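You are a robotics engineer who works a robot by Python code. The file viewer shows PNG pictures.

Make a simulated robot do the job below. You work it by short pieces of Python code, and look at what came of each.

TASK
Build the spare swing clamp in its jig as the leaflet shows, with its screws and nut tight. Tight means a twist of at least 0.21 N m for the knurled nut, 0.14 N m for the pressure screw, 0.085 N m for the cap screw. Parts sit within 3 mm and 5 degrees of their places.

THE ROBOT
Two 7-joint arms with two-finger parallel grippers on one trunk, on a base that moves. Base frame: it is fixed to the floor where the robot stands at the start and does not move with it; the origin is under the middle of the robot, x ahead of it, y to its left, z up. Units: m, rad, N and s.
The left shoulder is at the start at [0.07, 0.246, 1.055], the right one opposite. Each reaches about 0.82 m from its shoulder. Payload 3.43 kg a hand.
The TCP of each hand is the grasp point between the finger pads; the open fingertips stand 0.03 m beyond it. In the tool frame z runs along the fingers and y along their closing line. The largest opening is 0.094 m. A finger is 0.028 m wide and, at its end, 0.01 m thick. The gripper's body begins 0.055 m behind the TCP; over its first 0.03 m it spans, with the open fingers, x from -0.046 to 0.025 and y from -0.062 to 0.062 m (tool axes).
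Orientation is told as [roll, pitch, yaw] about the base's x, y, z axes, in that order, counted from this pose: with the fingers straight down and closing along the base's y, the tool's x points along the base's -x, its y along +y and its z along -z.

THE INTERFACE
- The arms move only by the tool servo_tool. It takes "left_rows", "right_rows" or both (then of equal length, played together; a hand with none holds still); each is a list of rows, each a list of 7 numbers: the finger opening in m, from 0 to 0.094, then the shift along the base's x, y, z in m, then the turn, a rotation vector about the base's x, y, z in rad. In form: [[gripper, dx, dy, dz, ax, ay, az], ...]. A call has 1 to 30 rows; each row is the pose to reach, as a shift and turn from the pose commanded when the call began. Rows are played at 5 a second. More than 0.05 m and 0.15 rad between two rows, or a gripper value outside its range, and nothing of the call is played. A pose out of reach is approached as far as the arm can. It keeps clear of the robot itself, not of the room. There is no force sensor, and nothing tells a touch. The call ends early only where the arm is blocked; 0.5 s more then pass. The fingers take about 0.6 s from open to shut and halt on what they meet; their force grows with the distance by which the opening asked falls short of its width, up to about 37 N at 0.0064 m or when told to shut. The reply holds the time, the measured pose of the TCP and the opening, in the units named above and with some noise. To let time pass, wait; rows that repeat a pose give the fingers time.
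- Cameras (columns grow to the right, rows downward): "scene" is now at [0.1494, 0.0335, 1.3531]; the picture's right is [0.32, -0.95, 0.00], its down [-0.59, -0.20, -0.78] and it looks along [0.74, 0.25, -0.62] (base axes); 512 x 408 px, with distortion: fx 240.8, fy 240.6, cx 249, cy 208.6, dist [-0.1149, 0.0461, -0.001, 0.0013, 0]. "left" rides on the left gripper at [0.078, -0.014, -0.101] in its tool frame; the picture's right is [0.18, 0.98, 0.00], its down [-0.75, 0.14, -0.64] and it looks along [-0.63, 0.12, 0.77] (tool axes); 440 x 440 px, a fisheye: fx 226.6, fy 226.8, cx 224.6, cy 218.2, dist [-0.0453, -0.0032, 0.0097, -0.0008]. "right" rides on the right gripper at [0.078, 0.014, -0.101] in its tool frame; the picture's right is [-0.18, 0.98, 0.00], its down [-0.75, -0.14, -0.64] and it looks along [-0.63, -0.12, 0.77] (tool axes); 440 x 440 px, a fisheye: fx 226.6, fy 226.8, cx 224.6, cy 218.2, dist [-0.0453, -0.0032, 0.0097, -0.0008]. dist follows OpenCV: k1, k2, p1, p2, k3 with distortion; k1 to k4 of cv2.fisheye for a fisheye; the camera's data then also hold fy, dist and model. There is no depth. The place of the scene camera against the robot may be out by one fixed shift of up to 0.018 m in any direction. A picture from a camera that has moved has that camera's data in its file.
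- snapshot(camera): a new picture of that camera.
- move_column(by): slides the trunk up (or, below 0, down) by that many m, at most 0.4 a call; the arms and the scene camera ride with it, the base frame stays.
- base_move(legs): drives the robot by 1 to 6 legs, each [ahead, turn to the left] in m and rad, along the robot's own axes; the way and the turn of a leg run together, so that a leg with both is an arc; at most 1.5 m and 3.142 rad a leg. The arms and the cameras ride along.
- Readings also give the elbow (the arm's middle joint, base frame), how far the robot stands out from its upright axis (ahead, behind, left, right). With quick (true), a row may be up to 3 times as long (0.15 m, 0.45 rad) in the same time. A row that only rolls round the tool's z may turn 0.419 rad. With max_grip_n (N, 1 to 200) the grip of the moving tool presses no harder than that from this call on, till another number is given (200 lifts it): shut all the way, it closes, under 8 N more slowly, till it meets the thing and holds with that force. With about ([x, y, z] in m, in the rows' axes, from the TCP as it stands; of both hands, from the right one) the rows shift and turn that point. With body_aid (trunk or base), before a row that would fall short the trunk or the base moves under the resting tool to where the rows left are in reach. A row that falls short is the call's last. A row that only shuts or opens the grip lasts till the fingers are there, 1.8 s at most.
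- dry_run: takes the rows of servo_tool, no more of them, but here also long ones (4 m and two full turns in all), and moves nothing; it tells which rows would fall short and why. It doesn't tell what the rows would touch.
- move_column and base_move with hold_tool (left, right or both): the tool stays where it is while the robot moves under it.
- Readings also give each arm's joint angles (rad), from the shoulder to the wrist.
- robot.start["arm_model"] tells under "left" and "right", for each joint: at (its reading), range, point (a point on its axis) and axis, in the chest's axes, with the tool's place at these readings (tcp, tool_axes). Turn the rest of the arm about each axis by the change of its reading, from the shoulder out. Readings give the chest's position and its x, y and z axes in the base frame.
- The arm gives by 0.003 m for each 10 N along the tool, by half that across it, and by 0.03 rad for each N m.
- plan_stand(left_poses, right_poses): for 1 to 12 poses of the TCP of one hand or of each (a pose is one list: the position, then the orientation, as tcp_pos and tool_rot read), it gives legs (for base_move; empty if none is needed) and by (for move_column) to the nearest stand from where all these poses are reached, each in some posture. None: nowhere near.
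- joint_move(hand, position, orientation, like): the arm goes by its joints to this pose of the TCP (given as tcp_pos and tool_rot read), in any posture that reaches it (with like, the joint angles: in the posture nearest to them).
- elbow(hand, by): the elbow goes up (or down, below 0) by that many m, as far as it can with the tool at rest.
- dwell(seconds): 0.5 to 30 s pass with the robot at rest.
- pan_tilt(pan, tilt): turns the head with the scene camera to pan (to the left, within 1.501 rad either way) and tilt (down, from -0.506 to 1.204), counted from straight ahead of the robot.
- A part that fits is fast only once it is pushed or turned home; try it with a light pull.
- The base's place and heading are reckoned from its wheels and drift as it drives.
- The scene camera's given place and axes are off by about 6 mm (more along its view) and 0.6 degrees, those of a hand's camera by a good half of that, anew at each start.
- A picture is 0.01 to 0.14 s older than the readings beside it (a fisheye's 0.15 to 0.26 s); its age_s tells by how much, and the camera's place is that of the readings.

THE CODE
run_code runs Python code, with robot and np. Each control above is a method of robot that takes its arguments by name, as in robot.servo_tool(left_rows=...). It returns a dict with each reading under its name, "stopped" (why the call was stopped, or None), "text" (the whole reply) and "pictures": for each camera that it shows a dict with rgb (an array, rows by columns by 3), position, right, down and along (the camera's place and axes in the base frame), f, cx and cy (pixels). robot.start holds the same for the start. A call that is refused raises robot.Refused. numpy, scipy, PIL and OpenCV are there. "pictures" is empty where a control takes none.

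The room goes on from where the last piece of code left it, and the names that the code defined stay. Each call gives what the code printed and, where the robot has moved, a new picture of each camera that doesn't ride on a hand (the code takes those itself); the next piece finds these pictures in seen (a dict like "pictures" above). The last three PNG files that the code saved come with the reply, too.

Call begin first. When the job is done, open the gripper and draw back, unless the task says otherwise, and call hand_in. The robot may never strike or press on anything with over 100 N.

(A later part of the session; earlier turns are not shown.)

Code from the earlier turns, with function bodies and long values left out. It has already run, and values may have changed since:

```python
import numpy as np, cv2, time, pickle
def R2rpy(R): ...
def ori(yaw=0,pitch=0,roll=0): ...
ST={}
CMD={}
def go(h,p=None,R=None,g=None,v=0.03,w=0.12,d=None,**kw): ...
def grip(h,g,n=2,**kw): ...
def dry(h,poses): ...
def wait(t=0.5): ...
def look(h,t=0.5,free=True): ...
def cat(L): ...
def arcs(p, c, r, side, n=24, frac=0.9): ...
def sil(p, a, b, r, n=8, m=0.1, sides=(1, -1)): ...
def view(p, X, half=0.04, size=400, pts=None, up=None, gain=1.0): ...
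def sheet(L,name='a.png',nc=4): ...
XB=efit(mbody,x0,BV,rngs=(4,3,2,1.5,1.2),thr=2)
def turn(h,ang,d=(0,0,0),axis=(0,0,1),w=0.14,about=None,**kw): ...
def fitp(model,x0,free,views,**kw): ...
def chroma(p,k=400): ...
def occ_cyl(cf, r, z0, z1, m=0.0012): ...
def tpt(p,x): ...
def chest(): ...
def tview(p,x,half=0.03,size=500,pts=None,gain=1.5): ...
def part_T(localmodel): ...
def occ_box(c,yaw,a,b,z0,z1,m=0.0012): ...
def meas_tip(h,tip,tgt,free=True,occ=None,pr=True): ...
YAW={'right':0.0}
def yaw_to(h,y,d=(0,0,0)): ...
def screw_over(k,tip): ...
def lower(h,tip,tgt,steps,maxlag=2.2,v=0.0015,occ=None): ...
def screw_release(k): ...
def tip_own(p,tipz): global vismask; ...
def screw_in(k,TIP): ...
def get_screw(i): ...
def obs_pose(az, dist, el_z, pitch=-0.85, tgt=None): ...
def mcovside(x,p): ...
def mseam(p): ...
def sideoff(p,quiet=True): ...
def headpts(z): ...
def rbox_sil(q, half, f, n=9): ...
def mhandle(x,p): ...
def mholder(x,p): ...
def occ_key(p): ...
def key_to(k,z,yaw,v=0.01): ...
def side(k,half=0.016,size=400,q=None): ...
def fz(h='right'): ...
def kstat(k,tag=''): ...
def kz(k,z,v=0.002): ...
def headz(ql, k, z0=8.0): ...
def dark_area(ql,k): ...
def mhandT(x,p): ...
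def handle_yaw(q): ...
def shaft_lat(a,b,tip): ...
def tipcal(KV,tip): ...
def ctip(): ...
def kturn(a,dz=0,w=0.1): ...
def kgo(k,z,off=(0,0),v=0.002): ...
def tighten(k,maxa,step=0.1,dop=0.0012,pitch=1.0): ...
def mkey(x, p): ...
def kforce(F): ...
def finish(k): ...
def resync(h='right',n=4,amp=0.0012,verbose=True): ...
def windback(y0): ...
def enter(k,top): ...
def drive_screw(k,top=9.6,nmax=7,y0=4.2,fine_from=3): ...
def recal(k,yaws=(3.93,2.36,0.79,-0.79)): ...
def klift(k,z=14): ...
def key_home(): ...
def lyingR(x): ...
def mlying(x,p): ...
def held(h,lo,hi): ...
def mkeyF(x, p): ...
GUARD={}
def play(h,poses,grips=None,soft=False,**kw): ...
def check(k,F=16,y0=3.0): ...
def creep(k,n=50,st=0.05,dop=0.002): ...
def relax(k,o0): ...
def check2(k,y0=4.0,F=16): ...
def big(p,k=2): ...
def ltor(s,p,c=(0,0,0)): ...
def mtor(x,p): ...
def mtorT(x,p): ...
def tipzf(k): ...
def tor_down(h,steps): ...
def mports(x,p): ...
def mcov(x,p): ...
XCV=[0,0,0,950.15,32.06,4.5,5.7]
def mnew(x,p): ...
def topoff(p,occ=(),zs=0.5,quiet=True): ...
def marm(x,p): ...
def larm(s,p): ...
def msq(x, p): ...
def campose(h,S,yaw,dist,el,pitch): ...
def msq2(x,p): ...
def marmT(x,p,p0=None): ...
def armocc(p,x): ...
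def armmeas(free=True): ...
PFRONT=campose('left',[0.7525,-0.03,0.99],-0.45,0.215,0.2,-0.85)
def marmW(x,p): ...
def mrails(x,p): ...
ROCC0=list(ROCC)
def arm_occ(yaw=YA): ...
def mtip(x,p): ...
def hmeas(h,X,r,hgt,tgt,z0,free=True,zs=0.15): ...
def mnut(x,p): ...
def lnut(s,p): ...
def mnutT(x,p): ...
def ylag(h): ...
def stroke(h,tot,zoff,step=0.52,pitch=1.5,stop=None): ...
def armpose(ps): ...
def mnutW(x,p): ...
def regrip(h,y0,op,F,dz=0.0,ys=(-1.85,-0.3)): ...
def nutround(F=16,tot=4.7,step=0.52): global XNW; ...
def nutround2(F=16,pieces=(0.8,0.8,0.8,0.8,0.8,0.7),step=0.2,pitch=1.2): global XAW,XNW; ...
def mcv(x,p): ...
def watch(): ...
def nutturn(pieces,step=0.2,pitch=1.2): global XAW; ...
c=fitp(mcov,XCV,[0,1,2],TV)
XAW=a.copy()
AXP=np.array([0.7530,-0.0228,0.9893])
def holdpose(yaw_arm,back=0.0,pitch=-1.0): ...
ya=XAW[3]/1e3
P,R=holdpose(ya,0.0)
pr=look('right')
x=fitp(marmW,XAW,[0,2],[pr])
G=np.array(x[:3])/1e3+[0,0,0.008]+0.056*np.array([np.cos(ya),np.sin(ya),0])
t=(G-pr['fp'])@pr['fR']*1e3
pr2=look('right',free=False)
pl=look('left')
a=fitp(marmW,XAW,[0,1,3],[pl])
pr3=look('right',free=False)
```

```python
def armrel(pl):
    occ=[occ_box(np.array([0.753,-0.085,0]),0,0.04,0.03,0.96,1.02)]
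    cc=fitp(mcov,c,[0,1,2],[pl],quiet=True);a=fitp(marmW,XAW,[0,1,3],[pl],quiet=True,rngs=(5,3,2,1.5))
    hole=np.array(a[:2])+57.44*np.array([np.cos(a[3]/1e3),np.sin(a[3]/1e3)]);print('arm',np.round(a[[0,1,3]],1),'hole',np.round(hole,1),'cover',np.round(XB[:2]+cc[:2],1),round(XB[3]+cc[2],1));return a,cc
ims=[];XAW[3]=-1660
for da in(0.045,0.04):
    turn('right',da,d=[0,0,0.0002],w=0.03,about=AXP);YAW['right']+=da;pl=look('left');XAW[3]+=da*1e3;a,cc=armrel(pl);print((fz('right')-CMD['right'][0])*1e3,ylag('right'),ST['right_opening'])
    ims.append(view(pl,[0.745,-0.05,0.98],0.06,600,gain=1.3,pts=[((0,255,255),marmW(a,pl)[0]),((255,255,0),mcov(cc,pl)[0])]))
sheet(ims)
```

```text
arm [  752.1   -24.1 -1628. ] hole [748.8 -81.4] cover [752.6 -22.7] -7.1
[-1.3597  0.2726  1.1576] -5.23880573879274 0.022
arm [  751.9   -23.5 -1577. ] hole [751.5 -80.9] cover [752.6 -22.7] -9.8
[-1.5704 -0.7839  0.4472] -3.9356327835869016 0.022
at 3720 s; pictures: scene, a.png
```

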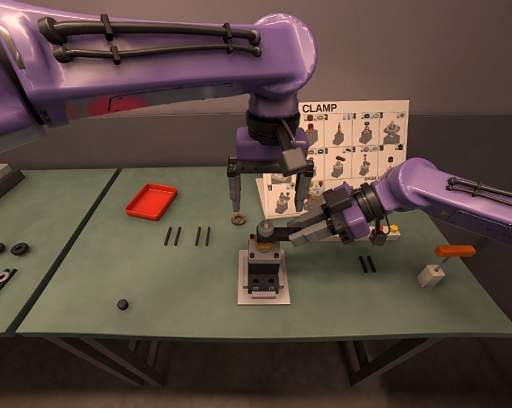

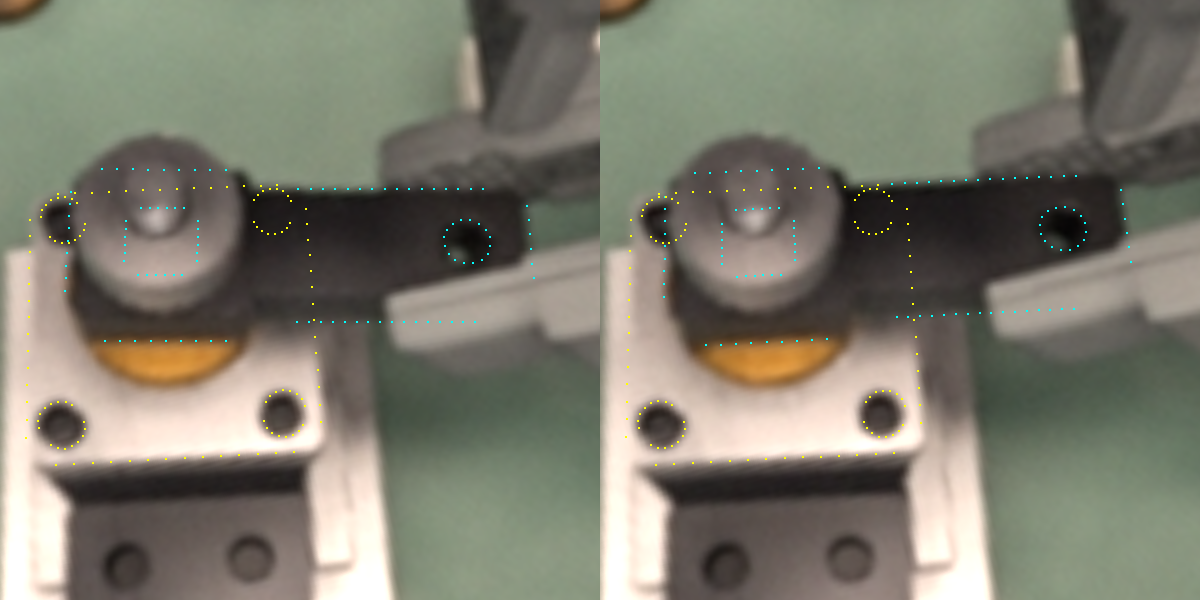

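```python
turn('right',0.008,w=0.03,about=AXP);grip('right',0.0,n=3,max_grip_n=200);GUARD['right']=(0.020,0.024)
h='left';grip(h,0.04,n=3);yaw_to(h,0.4)
go(h,[0.7526,-0.0234,1.05],v=0.01);p=look(h);XNW=fitp(mnutW,[752.6,-23.4,1000.2],[0,1],[p]);print((p['fp']-CMD[h][0])*1e3)
go(h,[XNW[0]/1e3,XNW[1]/1e3,1.0335],v=0.004,g=0.038);grip(h,0.0,n=6,max_grip_n=20);p0=look(h,free=False);print(p0['open'])
def twist(n,step=0.15):
    for i in range(n):
        turn(h,-step,w=0.08);YAW[h]-=step;wait(0.5)
        print('%.2f ylag %.0f | z lag %.1f open %.1f | right lag'%(YAW[h],ylag(h),(fz(h)-CMD[h][0])[2]*1e3,ST[h+'_opening']*1e3),np.round((fz('right')-CMD['right'][0])*1e3,1))
twist(8);p1=look(h,free=False)
sheet([tview(q_,[0,0,26],0.03,600,gain=1.6) for q_ in(p0,p1)]+[tview(look('right',free=False),[0,0,25],0.04,600,gain=1.8)])
```

```text
fit [751.66 -23.73] med res 0.30 n 61 / 68
[-0.1661 -0.2236  0.62  ]
0.0288
0.25 ylag -1 | z lag 1.8 open 28.7 | right lag [-2.2 -0.6  0.3]
0.10 ylag -0 | z lag 1.9 open 28.7 | right lag [-2.2 -0.5  0.3]
-0.05 ylag 3 | z lag 1.8 open 28.7 | right lag [-2.2 -0.6  0.3]
-0.20 ylag 1 | z lag 2.0 open 28.7 | right lag [-2.1 -0.6  0.4]
-0.35 ylag 4 | z lag 1.7 open 28.7 | right lag [-2.1 -0.6  0.3]
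-0.50 ylag 0 | z lag 1.9 open 28.7 | right lag [-2.1 -0.6  0.1]
-0.65 ylag 7 | z lag 1.7 open 28.7 | right lag [-1.9 -0.8  0.4]
-0.80 ylag 6 | z lag 1.5 open 28.7 | right lag [-2.1 -0.6  0.1]
at 3744 s; pictures: scene, a.png
```

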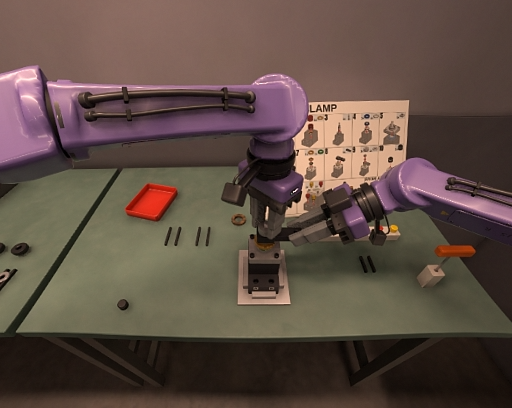

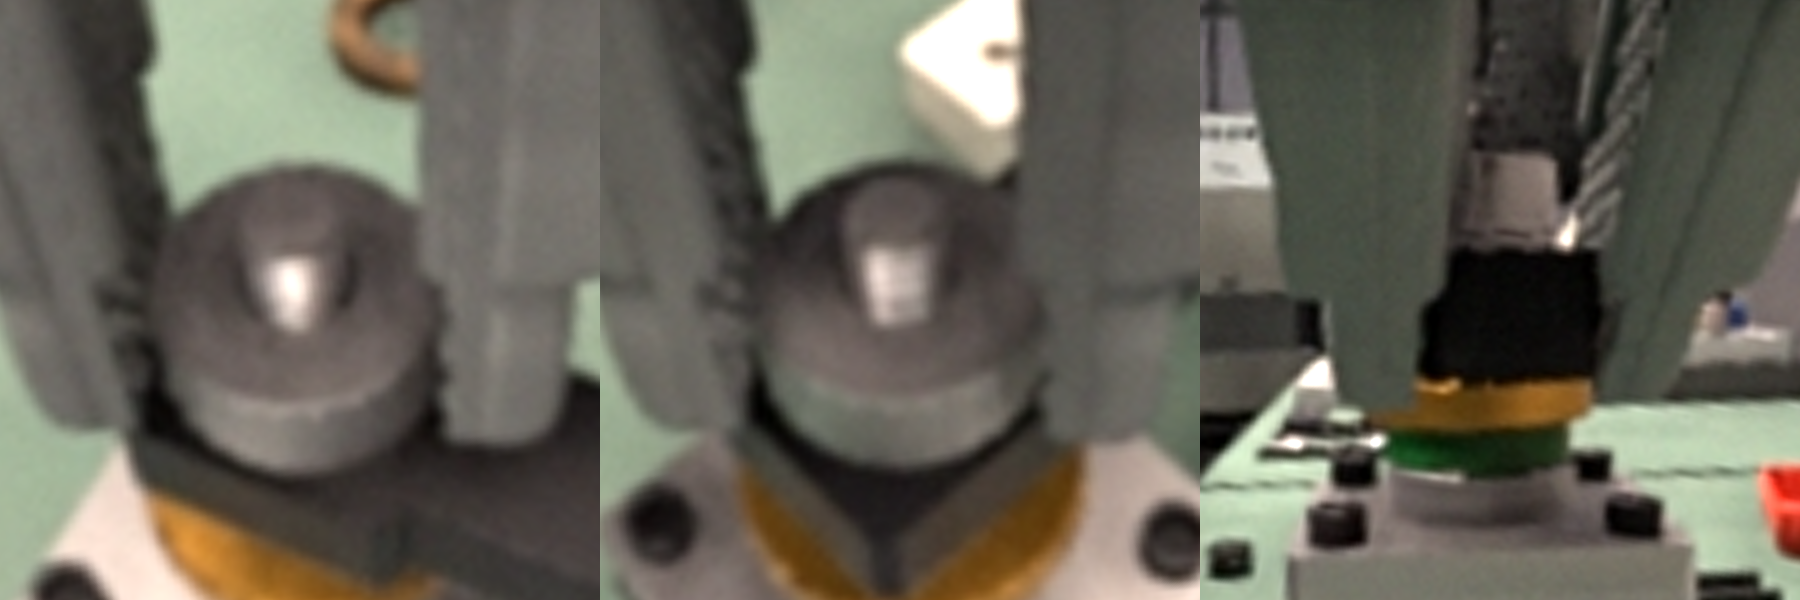

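```python
twist(8);p2=look(h,free=False)
sheet([tview(q_,[0,0,26],0.03,600,gain=1.6) for q_ in(p1,p2)]+[tview(look('right',free=False),[0,0,25],0.04,600,gain=1.8)])
```

```text
-0.95 ylag 4 | z lag 1.5 open 28.7 | right lag [-2.  -0.6  0.4]
-1.10 ylag 2 | z lag 1.2 open 28.7 | right lag [-2.  -1.   0.5]
-1.25 ylag 2 | z lag 1.7 open 28.9 | right lag [-2.  -0.8  0.5]
-1.40 ylag 9 | z lag 0.9 open 29.3 | right lag [-2.1 -0.8  0.1]
-1.55 ylag 1 | z lag 0.8 open 29.2 | right lag [-1.8 -0.9  0.3]
-1.70 ylag 8 | z lag 1.0 open 28.6 | right lag [-1.9 -1.   0.4]
-1.85 ylag 9 | z lag 1.0 open 29.1 | right lag [-2.  -0.7  0.6]
-2.00 ylag 4 | z lag 0.8 open 29.2 | right lag [-1.7 -1.2  0.4]
at 3757 s; pictures: scene, a.png
```

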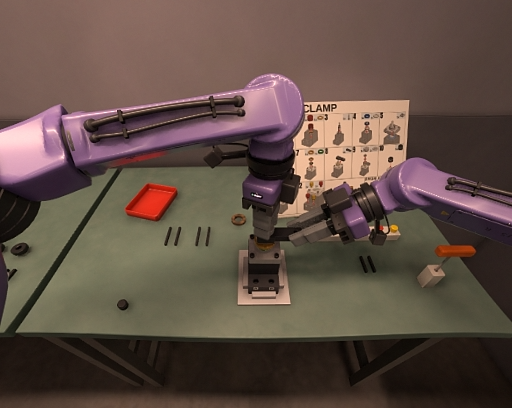

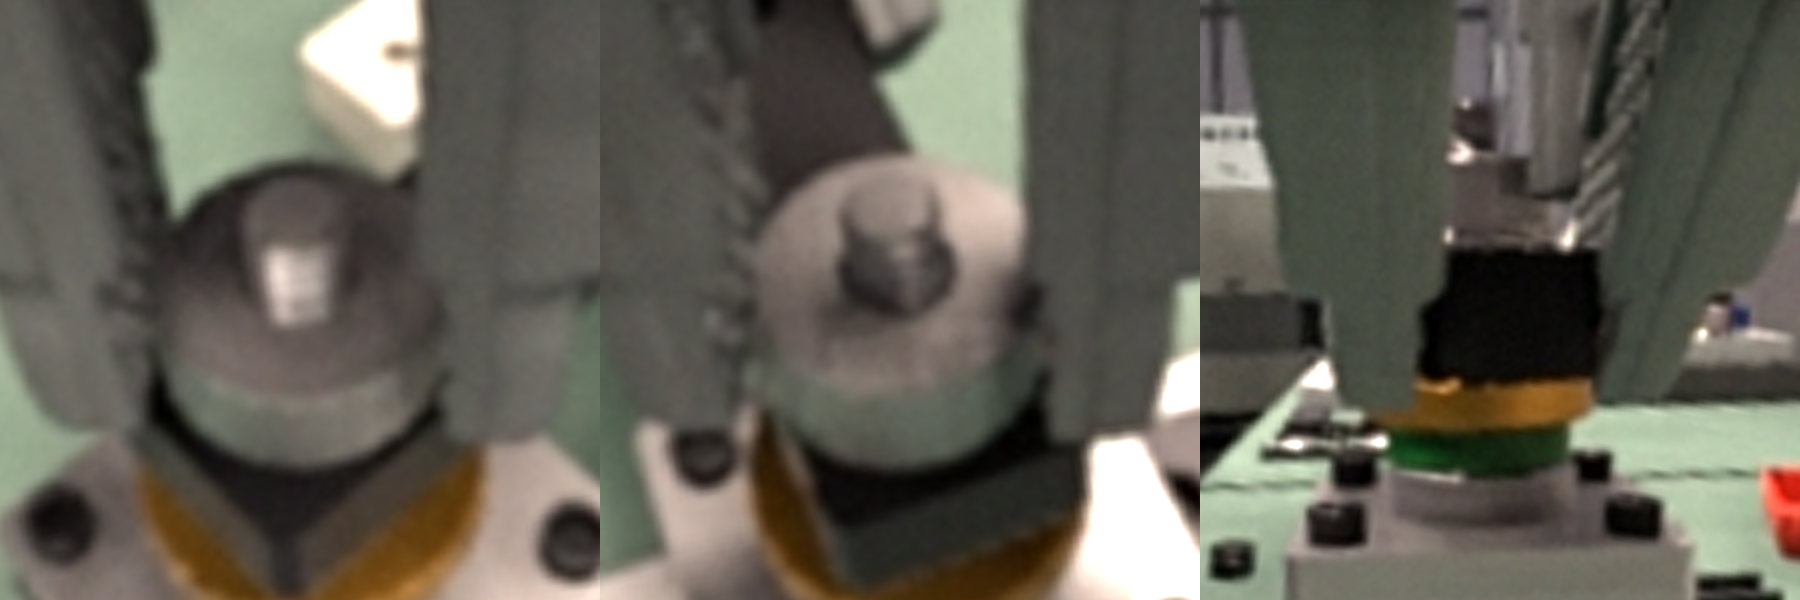

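```python
grip(h,0.04,n=3);wait(0.5);yaw_to(h,0.2);bl=[]
for i in range(3): turn(h,-0.1,w=0.08);YAW[h]-=0.1;wait(0.5);bl.append(ylag(h))
print('free lag',np.round(bl,1),(fz(h)-CMD[h][0])*1e3)
grip(h,0.0,n=5,max_grip_n=200);print(ST[h+'_opening'])
twist(16,0.1)
```

```text
free lag [-2.6  4.   4.4] [0.1334 0.199  1.6635]
0.0283
-0.20 ylag 8 | z lag 1.5 open 28.3 | right lag [-2.  -0.7  0.7]
-0.30 ylag 4 | z lag 1.6 open 28.3 | right lag [-1.7 -0.5  1. ]
-0.40 ylag 7 | z lag 1.5 open 28.3 | right lag [-1.9 -0.7  0.6]
-0.50 ylag 10 | z lag 1.1 open 28.3 | right lag [-1.8 -0.7  0.3]
-0.60 ylag 8 | z lag 1.4 open 28.3 | right lag [-1.7 -0.8  0.3]
-0.70 ylag 11 | z lag 0.9 open 28.3 | right lag [-1.7 -0.8  0.3]
-0.80 ylag 9 | z lag 1.3 open 28.4 | right lag [-1.7 -0.8  0.4]
-0.90 ylag 13 | z lag 1.1 open 28.6 | right lag [-1.6 -0.9  0.3]
-1.00 ylag 7 | z lag 1.5 open 28.7 | right lag [-1.7 -0.7  0.4]
-1.10 ylag 7 | z lag 1.5 open 28.8 | right lag [-1.8 -0.7  0.4]
-1.20 ylag 9 | z lag 1.8 open 28.7 | right lag [-1.7 -0.7  0.3]
-1.30 ylag 1 | z lag 1.7 open 28.0 | right lag [-1.5 -0.9  0.3]
-1.40 ylag 6 | z lag 1.6 open 28.2 | right lag [-1.6 -1.   0. ]
-1.50 ylag 12 | z lag 1.5 open 28.5 | right lag [-1.6 -0.7 -0.3]
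-1.60 ylag 15 | z lag 1.9 open 28.7 | right lag [-1.6 -0.9  0. ]
-1.70 ylag 10 | z lag 1.7 open 28.8 | right lag [-1.7 -0.8 -0.1]
at 3791 s; pictures: scene
```

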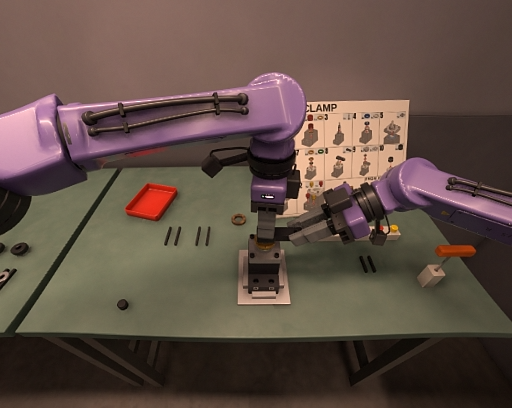

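```python
grip(h,0.042,n=3);go(h,d=[0,0,0.045],v=0.01)
GUARD.clear();grip('right',0.04,n=3);P,R=CMD['right'];go('right',P-R[:,2]*0.06,v=0.01);go('right',[0.71,-0.23,1.09],ori(0.9,-0.4),w=0.14);go('right',[0.72,-0.25,1.10],ori(0),w=0.14);YAW['right']=0
go(h,[0.7526,-0.0234,1.07],g=0.094);TV=[]
for yw in(-3.0,-1.6,1.3,0):
    yaw_to(h,yw);TV.append(look(h))
XAW=np.array([752.6,-23,981,-1578,0,0]);a=fitp(marmW,XAW,[0,1,2,3,4],TV);XAW=a
c=fitp(mcov,XCV,[0,1,2],TV);b=fitp(mports,[0,0,0],[0,1,2],TV[1:]);print('cover yaw',XB[3]+c[2],'ports yaw',XB[3]+b[2]);XNW=fitp(mnutW,[752.6,-23,999.5],[0,1,2],TV)
sheet([view(p_,[0.745,-0.035,0.97],0.065,450,gain=1.1,pts=np.r_[marmW(a,p_)[0],mcov(c,p_)[0],mnutW(XNW,p_)[0]]) for p_ in TV],nc=4)
```

```text
fit [  752.5    -23.34   979.94 -1567.51    -0.82] med res 0.31 n 337 / 420
fit [ 0.22 -0.96  2.04] med res 0.33 n 377 / 480
fit [ 0.23 -0.94  1.76] med res 0.31 n 165 / 168
cover yaw -7.09749637033817 ports yaw -7.374177619794285
fit [752.11 -23.86 999.42] med res 0.29 n 229 / 272
at 3816 s; pictures: scene, a.png
```

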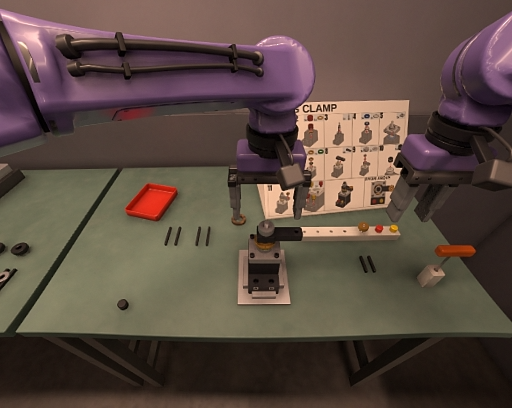

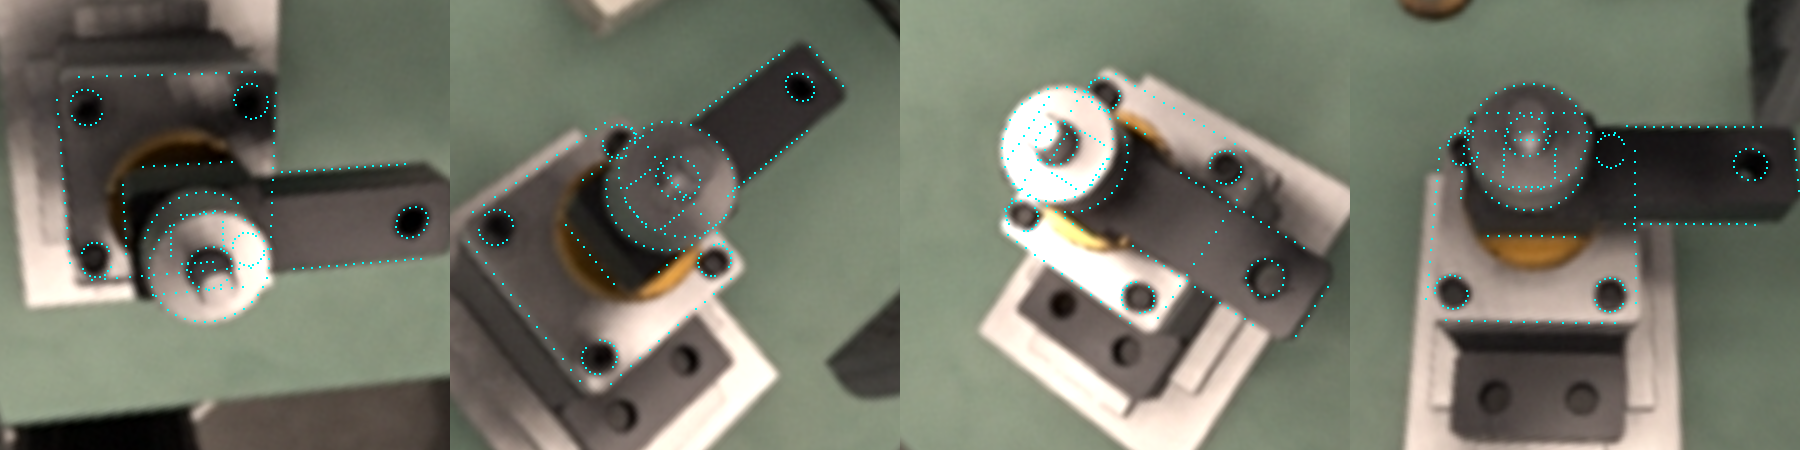

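```python
XB[0]+=0.22;XB[1]+=-0.95;XB[3]=-7.2;RT=np.array([752.2,-23.7,935.8]);c=list(XCV)
ROCC=ROCC0+arm_occ(-1.568)+[occ_cyl(np.array([0.7522,-0.0237,0.997]),0.015,0,0.016)]
go(h,[0.72,0.12,1.07]);go(h,[0.658,0.274,1.0],g=0.045);KV_=[]
for yw,z in((0,0.935),(-1.6,0.93),(-3.0,0.93)):
    go(h,[0.658,0.274,z]);yaw_to(h,yw);KV_.append(look(h))
def mcap(x,p):
    cx,cy,zt,zb,ro=np.array(x)/1e3
    return cat([arcs(p,[cx,cy,zt],ro,-1),arcs(p,[cx,cy,zb],ro,1),sil(p,np.array([cx,cy,zb]),np.array([cx,cy,zt]),ro,4)])
XC_=fitp(mcap,[658.2,274,872.5,861,9.7],[0,1,2,4],KV_,rngs=(5,3,2,1.5))
sheet([view(p_,[0.658,0.274,0.867],0.022,450,gain=2.2,pts=mcap(XC_,p_)[0]) for p_ in KV_]+[view(KV_[1],[0.658,0.274,0.867],0.022,450,gain=3)])
```

```text
fit [659.87 272.96 872.6    9.48] med res 0.19 n 168 / 168
at 3829 s; pictures: scene, a.png
```

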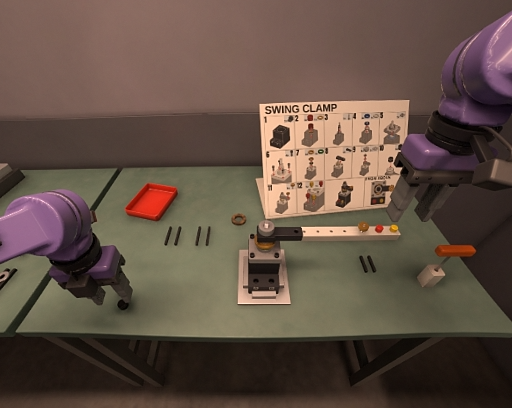

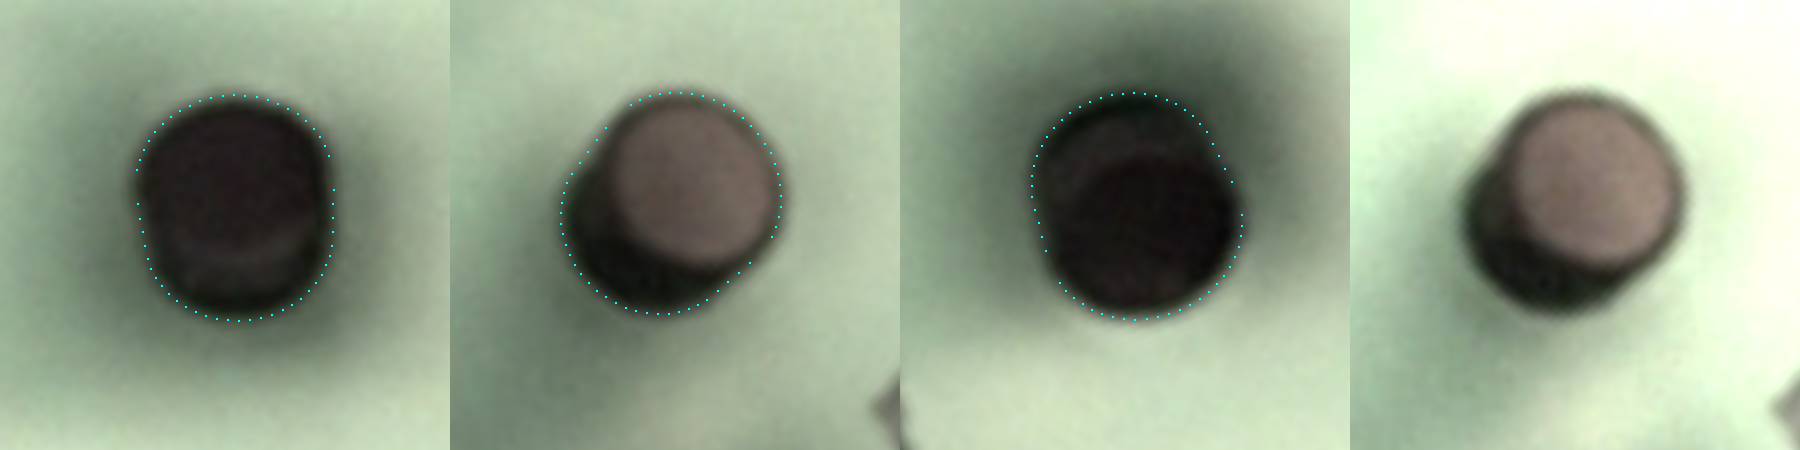

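```python
def lcap(s,p): return mcap([0,0,s[1],0,s[0]],p)
def mcapT(x,p): return part_T(lcap)(p)(x,p)
cc=XC_[:2]/1e3;yaw_to(h,0);go(h,[cc[0],cc[1],0.93],g=0.04);go(h,[cc[0],cc[1],0.8975],v=0.01)
p=look(h);x=fitp(mcap,XC_,[0,1],[p]);e=np.r_[x[:2]/1e3-p['fp'][:2],0.8935-p['fp'][2]];print('corr',e*1e3)
go(h,d=e,v=0.002,g=0.028);grip(h,0.0,n=6,max_grip_n=12);grip(h,0.0,n=2,max_grip_n=30);p=look(h,free=False);print('closed',p['open'],p['fp']*1e3)
xa=fitp(mcapT,[0,0,p['fp'][2]*1e3-861,0,0,XC_[4],XC_[2]-861],[0,1],[p])
go(h,d=[0,0,0.015],v=0.005);go(h,d=[0,0,0.04]);p2=look(h);xb=fitp(mcapT,xa,[0,1],[p2]);print('open',p2['open'],xa)
sheet([tview(q,[0,0,26],0.022,500,gain=2,pts=mcapT(x,q)[0]) for q,x in((p,xa),(p2,xb))])
```

```text
fit [659.38 272.92] med res 0.16 n 55 / 56
corr [-0.5582 -0.3249 -5.1565]
closed 0.019 [659.5241 273.5471 893.3621]
fit [-0.05 -0.25] med res 0.14 n 28 / 56
fit [-0.3   0.07] med res 0.10 n 26 / 56
open 0.019 [-0.0511 -0.2456 32.3621  0.      0.      9.4846 11.6034]
at 3844 s; pictures: scene, a.png
```

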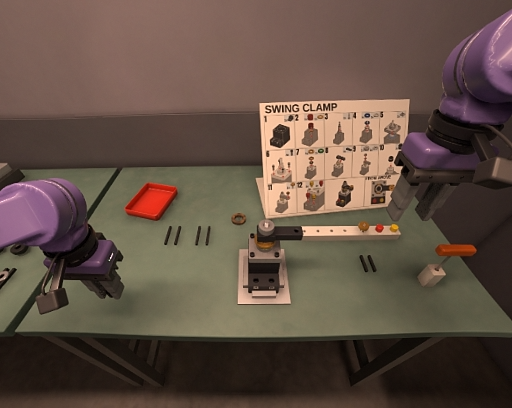

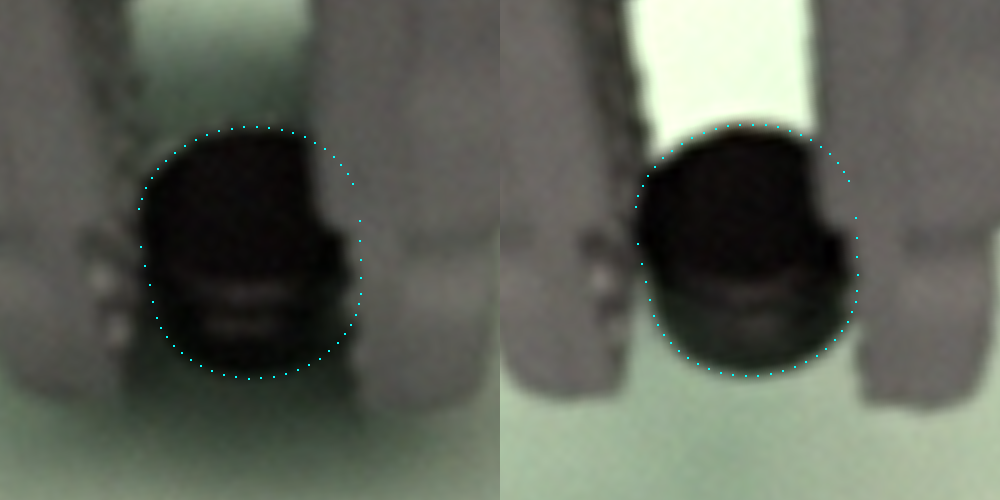

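```python
XH=xa.copy();XH[:2]=[-0.15,0];GUARD['left']=(0.018,0.0205)
go(h,[0.66,0.27,1.09]);go(h,[0.7522,-0.0237,1.09]);ims=[]
for yw in(-1.6,1.3):
    yaw_to(h,yw);p=look(h);xn=fitp(mnutW,XNW,[0,1],[p]);print('cap',tpt(p,XH)*1e3,topoff(p,[occ_cyl(tpt(p,XH),0.01,0,0.013)],zs=0.15));ims.append(view(p,[0.7522,-0.0237,1.015],0.025,450,gain=1.2,pts=mnutW(xn,p)[0]))
yaw_to(h,0)
go(h,[0.7522,-0.0237,1.0234+0.03236+0.004],v=0.01)
for i in range(3):
    p,q,e=hmeas(h,XH,0.010,0.013,RT,1023.4)
    if np.hypot(*e[:2])<0.35 or i==2: break
    go(h,d=np.array([-e[0]*0.6,-e[1]*0.6,3-e[2]])/1e3,v=0.003)
ims.append(tview(q,[0,0,32],0.025,450,gain=1.4,pts=[((0,255,255),mnutW(XNW,q)[0]),((255,255,0),mcapT(XH,q)[0])]));sheet(ims)
```

```text
fit [752.36 -23.33] med res 0.23 n 54 / 68
cap [ 752.1604  -23.2404 1058.2673] [-0.24    0.2418 -0.9854  0.5486]
fit [752.35 -24.28] med res 0.26 n 58 / 68
cap [ 752.2831  -23.386  1058.5173] [ 0.2343  0.1402 -1.0771 -8.7584]
d [ 0.71 -0.59 -2.57 -7.94] err [-0.94  0.42  7.15] raw [-0.24 -0.15  4.58] lag [-0.8  0.1  1.1]
d [ 0.88  0.15 -2.67 -4.22] err [-0.58  0.24  3.35] raw [0.29 0.4  0.69] lag [-0.8  1.2  1.8]
d [ 0.49 -0.24 -1.39 -1.68] err [ 0.83 -0.02  2.06] raw [ 1.32 -0.26  0.68] lag [0.3 0.4 2.6]
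at 3864 s; pictures: scene, a.png
```

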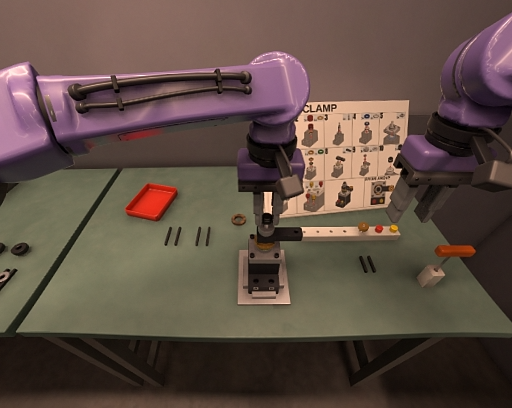

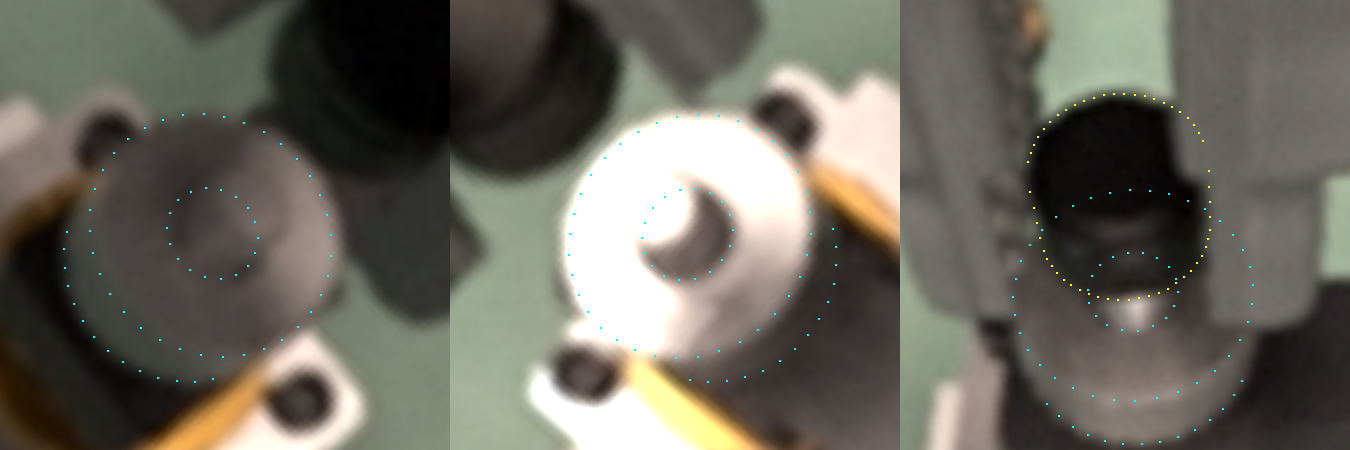

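```python
go(h,d=[0,0,0.005],v=0.003);p=look(h);xb=fitp(mcapT,XH,[0,1],[p]);print(p['open'])
def mnutV(x,p):
    cx,cy,zb=np.array(x)/1e3;zt=zb+0.01257
    return cat([arcs(p,[cx,cy,zt],0.01428,1,20,0.9),arcs(p,[cx,cy,zb],0.01428,1,20,0.8),arcs(p,[cx,cy,zt],0.00536,1,8,0.7)])
xn=fitp(mnutV,XNW,[0,1],[p]);print('cap',tpt(p,XH)*1e3,'cmd',CMD[h][0]*1e3,(fz(h)-CMD[h][0])*1e3)
sheet([tview(p,[0,0,34],0.025,600,gain=1.6,pts=[((0,255,255),mnutV(xn,p)[0]),((255,255,0),mcapT(XH,p)[0])]),tview(p,[0,0,34],0.025,600,gain=1.6)])
```

```text
fit [-0.18  0.24] med res 0.10 n 27 / 56
0.019
fit [752.24 -23.87] med res 0.27 n 39 / 48
cap [ 752.9143  -23.9881 1028.8383] cmd [ 753.1084  -24.0991 1060.2572] [-0.3489  0.1324  2.0593]
at 3865 s; pictures: scene, a.png
```

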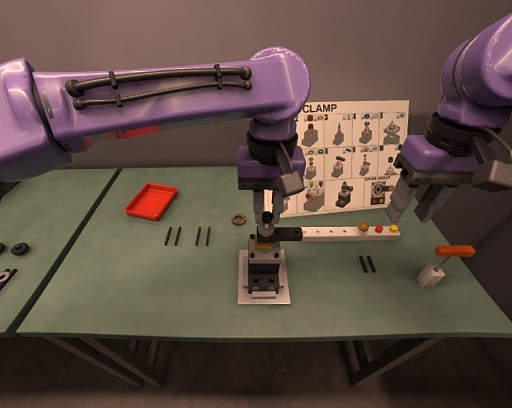

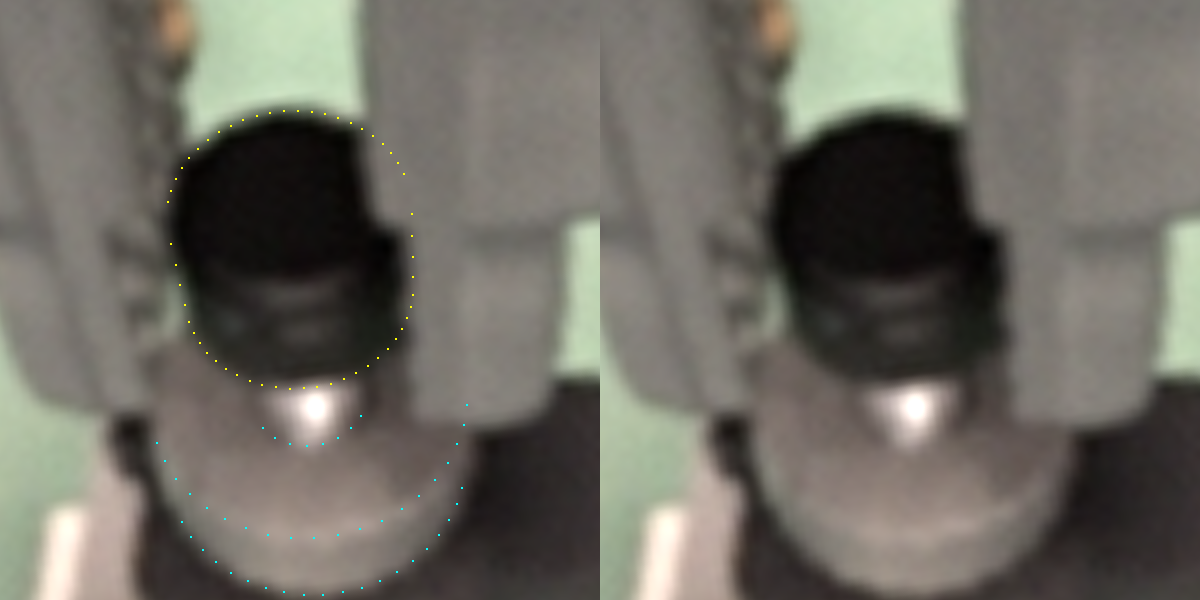

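```python
resync('left');go(h,[0.7524,-0.02385,1.0234+0.03236+0.003],v=0.003)
def capmeas(free=False):
    p=look(h,free=free);xn=fitp(mnutV,XNW,[0,1],[p],quiet=True);t=tpt(p,XH)*1e3;print('err',np.round(t[:2]-xn[:2],2),'z fp %.1f fz %.1f'%(t[2],fz(h)[2]*1e3-XH[2]),'lag',np.round((fz(h)-CMD[h][0])*1e3,1));return p,xn,t[:2]-xn[:2]
for i in range(3):
    p,xn,e=capmeas(True)
    if np.hypot(*e)<0.35 or i==2: break
    go(h,d=[-e[0]*0.6e-3,-e[1]*0.6e-3,0],v=0.002)
ims=[]
for dz in(-2.5,-1.5,-1.5,-1.5,-1.5,-1.5):
    go(h,d=[0,0,dz/1e3],v=0.002);p,xn,e=capmeas();ims.append(tview(p,[0,0,30],0.022,300,gain=1.6,pts=mcapT(XH,p)[0]))
    if (fz(h)-CMD[h][0])[2]>0.0025: break
sheet(ims,nc=6)
```

```text
resync [-0.31  1.02  1.64] rot [-0.3 -2.2  1.9]
err [0.18 0.15] z fp 1025.6 fz 1025.2 lag [ 0.1  0.7 -1.2]
err [ 0.51 -0.17] z fp 1023.6 fz 1023.9 lag [0.5 0.  0. ]
err [ 0.61 -0.34] z fp 1022.3 fz 1022.8 lag [-0.3 -0.9  0.4]
err [ 0.69 -0.49] z fp 1020.6 fz 1021.0 lag [ 0.3 -0.5  0.1]
err [ 0.19 -0.72] z fp 1019.1 fz 1019.6 lag [ 0.9 -0.8  0.2]
err [ 0.53 -0.64] z fp 1017.4 fz 1017.7 lag [ 0.6 -0.3 -0.2]
err [ 0.35 -0.36] z fp 1016.4 fz 1016.9 lag [ 1.2 -0.1  0.5]
at 3878 s; pictures: scene, a.png
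```

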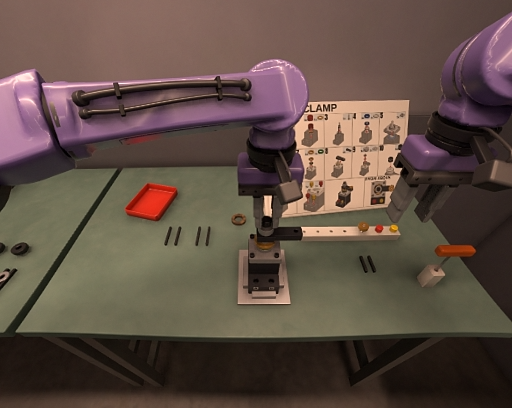

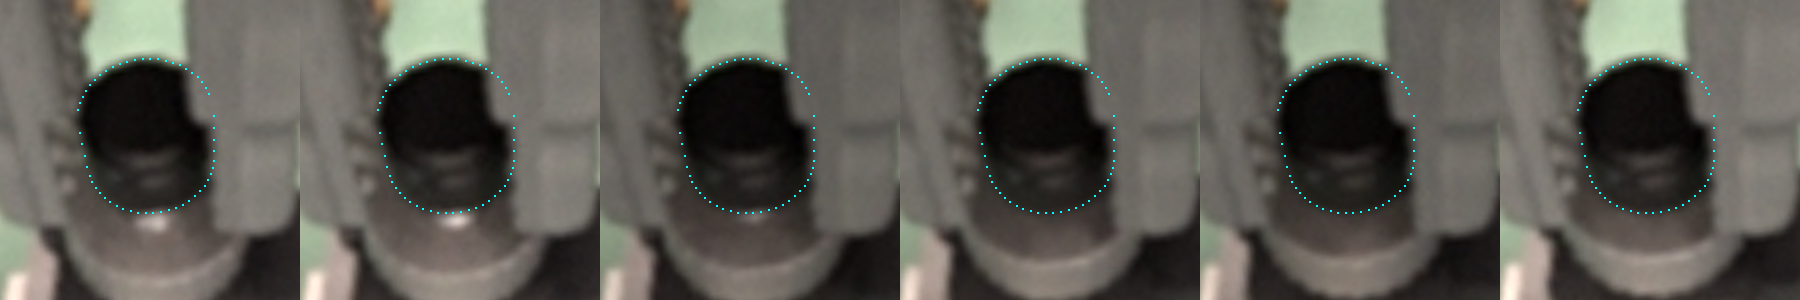

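```python
ims=[]
for i in range(9):
    go(h,d=[0,0,-0.0013],v=0.002);p,xn,e=capmeas();
    if i%2==0: ims.append(tview(p,[0,0,30],0.022,300,gain=1.6,pts=mcapT(XH,p)[0]))
    if (fz(h)-CMD[h][0])[2]>0.0055: break
ims.append(tview(p,[0,0,30],0.022,300,gain=1.6,pts=mcapT(XH,p)[0]));sheet(ims,nc=6)
```

```text
err [-0.52 -0.53] z fp 1015.1 fz 1015.3 lag [-0.   0.6  0.2]
err [-0.21 -0.54] z fp 1014.6 fz 1014.8 lag [-0.1  0.5  1. ]
err [-0.47 -0.66] z fp 1014.5 fz 1014.7 lag [-0.1  0.4  2.2]
err [-0.44 -0.65] z fp 1014.2 fz 1015.0 lag [-1.1 -0.1  3.8]
err [-0.37 -0.87] z fp 1014.2 fz 1015.0 lag [-0.6 -0.   5.1]
err [-0.36 -0.65] z fp 1014.2 fz 1015.0 lag [-0.6 -0.2  6.4]
at 3884 s; pictures: scene, a.png
```

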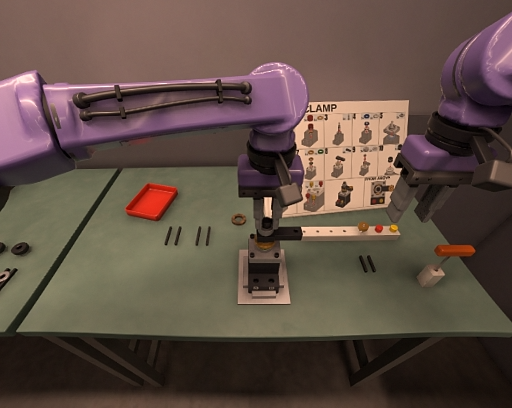

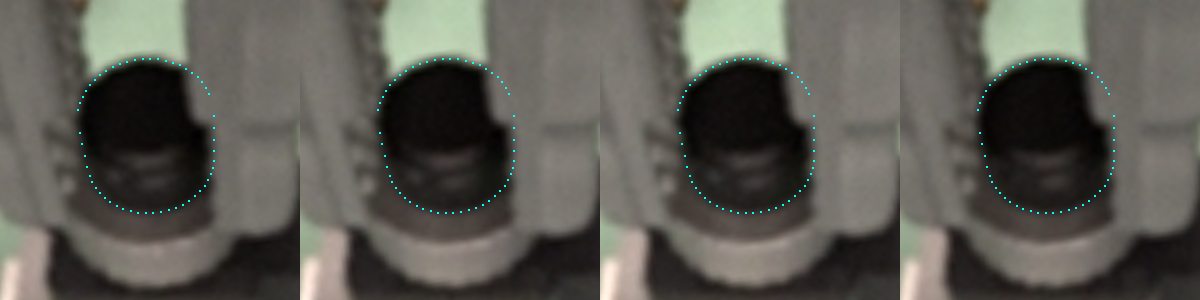

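```python
for i in range(2):
    go(h,d=[0,0,-0.0014],v=0.002);p,xn,e=capmeas()
im0=tview(p,[0,0,30],0.022,400,gain=1.6,pts=mcapT(XH,p)[0])
print('unload');lag=(fz(h)-CMD[h][0])[2];go(h,d=[0,0,lag-0.001],v=0.003);capmeas()
for i in range(5):
    go(h,d=[0,0,0.0008],v=0.002);p,xn,e=capmeas()
    if (fz(h)-CMD[h][0])[2]<-0.002: break
sheet([im0,tview(p,[0,0,30],0.022,400,gain=1.6,pts=mcapT(XH,p)[0])])
```

```text
err [-0.22 -0.51] z fp 1013.9 fz 1014.6 lag [-0.7 -0.3  7.4]
err [-0.19 -0.64] z fp 1013.4 fz 1014.1 lag [-1.2 -0.3  8.3]
unload
err [-0.05 -0.34] z fp 1014.0 fz 1014.5 lag [-0.7  0.4  1.3]
err [ 0.03 -0.27] z fp 1013.9 fz 1014.3 lag [-0.6  0.5  0.4]
err [ 0.1  -0.29] z fp 1013.9 fz 1014.2 lag [-0.5  0.5 -0.5]
err [ 0.08 -0.39] z fp 1013.9 fz 1013.8 lag [ 0.2  0.4 -1.7]
err [ 0.06 -0.36] z fp 1014.1 fz 1014.1 lag [-0.5 -0.1 -2.2]
at 3891 s; pictures: scene, a.png
```

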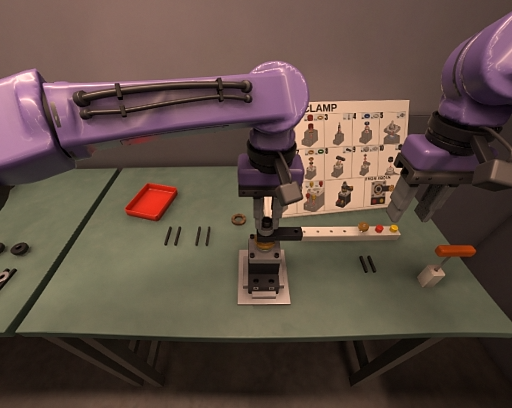

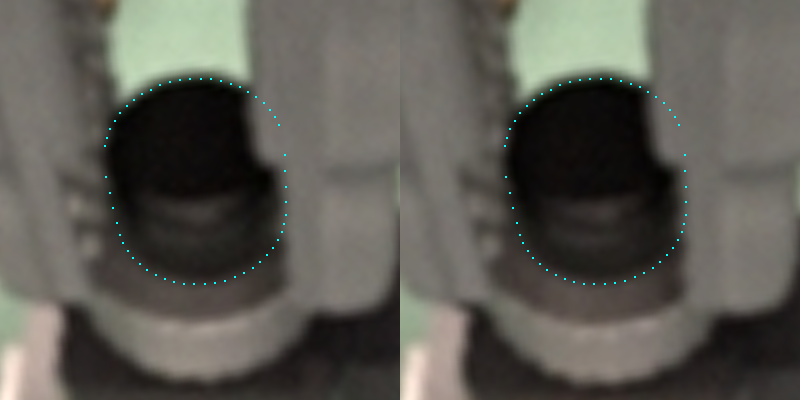

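```python
go(h,d=[0,0,0.0007],v=0.002);capmeas()
go(h,d=[0,0,-0.003],v=0.002);capmeas();go(h,d=[0,0,-0.004],v=0.002);capmeas();go(h,d=[0,0,0.004],v=0.003);capmeas()
GUARD.clear();grip(h,0.035,n=3);wait(0.5);print('open lag',(fz(h)-CMD[h][0])*1e3)
for i in range(3): go(h,d=[0,0,0.006],v=0.005);wait(0.5);print('free lag',(fz(h)-CMD[h][0])*1e3)
go(h,[0.752,-0.02,1.09],g=0.094);go(h,[0.70,0.05,1.10]);go(h,PFRONT[0]+[0,0,0.06],PFRONT[1],w=0.14);go(h,*PFRONT,v=0.015);pf=look(h);go(h,d=[0,0,0.06]);go(h,[0.70,0.2,1.08],ori(0),w=0.14)
xcp=fitp(mcap,[752.3,-23.8,1026,1014,9.5],[1,2,3],[pf])
sheet([view(pf,[0.7525,-0.03,1.0],0.045,700,gain=1.0,pts=np.r_[mnutW(XNW,pf)[0],mcap(xcp,pf)[0]]),view(pf,[0.7525,-0.03,1.0],0.045,700,gain=1.0)])
```

```text
err [ 0.01 -0.35] z fp 1014.1 fz 1014.2 lag [-0.4 -0.1 -2.8]
err [ 0.16 -0.31] z fp 1013.7 fz 1013.7 lag [-0.5  0.2 -0.3]
err [-0.03 -0.31] z fp 1014.1 fz 1014.2 lag [-0.6  0.1  4.2]
err [ 0.15 -0.37] z fp 1013.7 fz 1014.3 lag [-0.9 -0.4  0.2]
open lag [ 1.1446  0.0728 -0.5055]
free lag [ 0.0578 -0.1349  0.145 ]
free lag [ 1.4868 -0.4979  0.5349]
free lag [0.8776 0.1373 0.581 ]
fit [ -23.55 1027.91 1012.95] med res 0.21 n 52 / 56
at 3911 s; pictures: scene, a.png
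```

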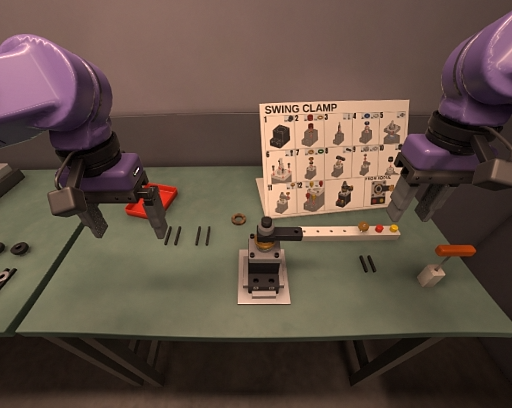

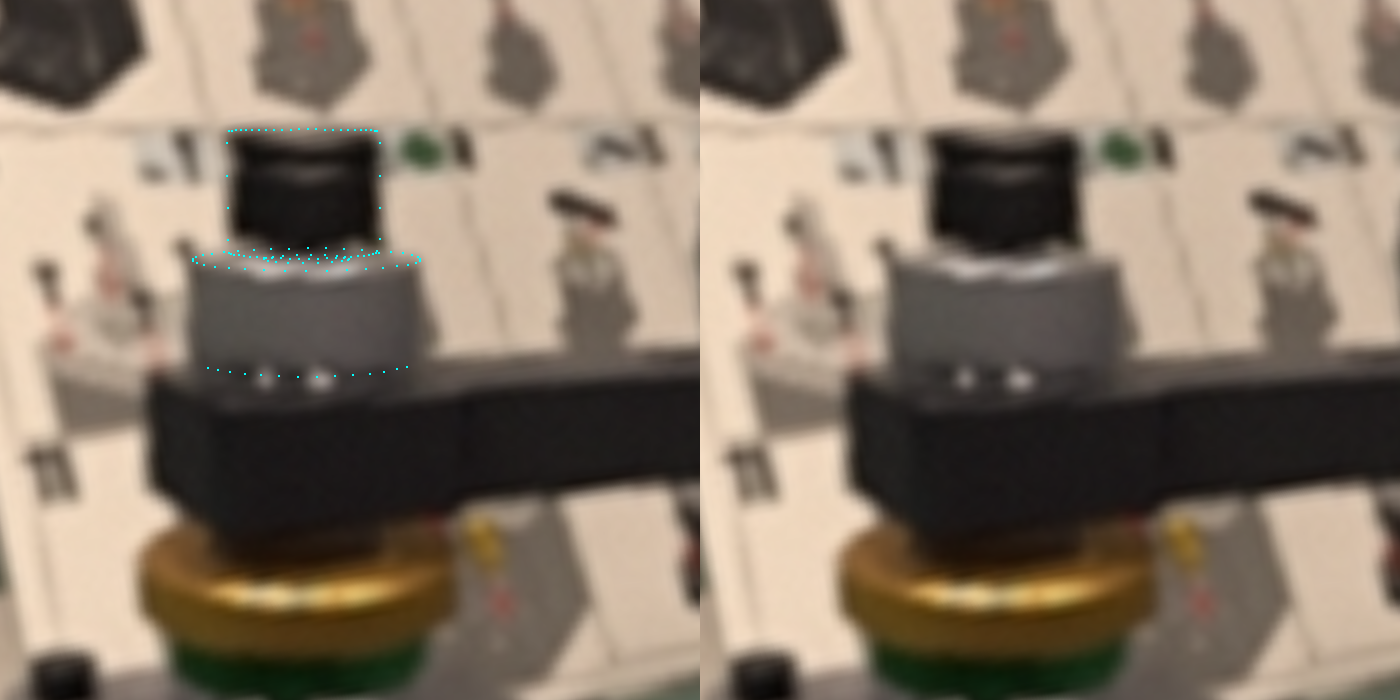

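```python
h='right';PV=[]
go(h,[0.8536,-0.281,1.05],ori(0),g=0.05)
for P,yw in(([0.8536,-0.281,0.965],0),([0.8536,-0.281,0.965],1.5),([0.8536,-0.345,0.965],1.5),([0.8536,-0.345,0.965],0)):
    if P[1]<-0.3 and yw==1.5: pass
    print(dry(h,[(np.array(P),ori(yw))])[:40]);break
go(h,[0.8536,-0.281,0.975]);PV.append(look(h));yaw_to(h,-0.9);PV.append(look(h));yaw_to(h,0.9);PV.append(look(h));yaw_to(h,0)
XP=fitp(mcap,[853.8,-281,900.8,891.3,12.35],[0,1,2,3,4],[chroma(p_) for p_ in PV])
sheet([view(p_,[0.8536,-0.281,0.893],0.03,450,gain=1.5,pts=mcap(XP,p_)[0]) for p_ in PV]+[view(PV[2],[0.8536,-0.32,0.89],0.07,450,gain=1.5)])
```

```text
every row is in reach
fit [ 854.95 -281.22  900.52  892.03   12.01] med res 0.18 n 167 / 168
at 3922 s; pictures: scene, a.png
```

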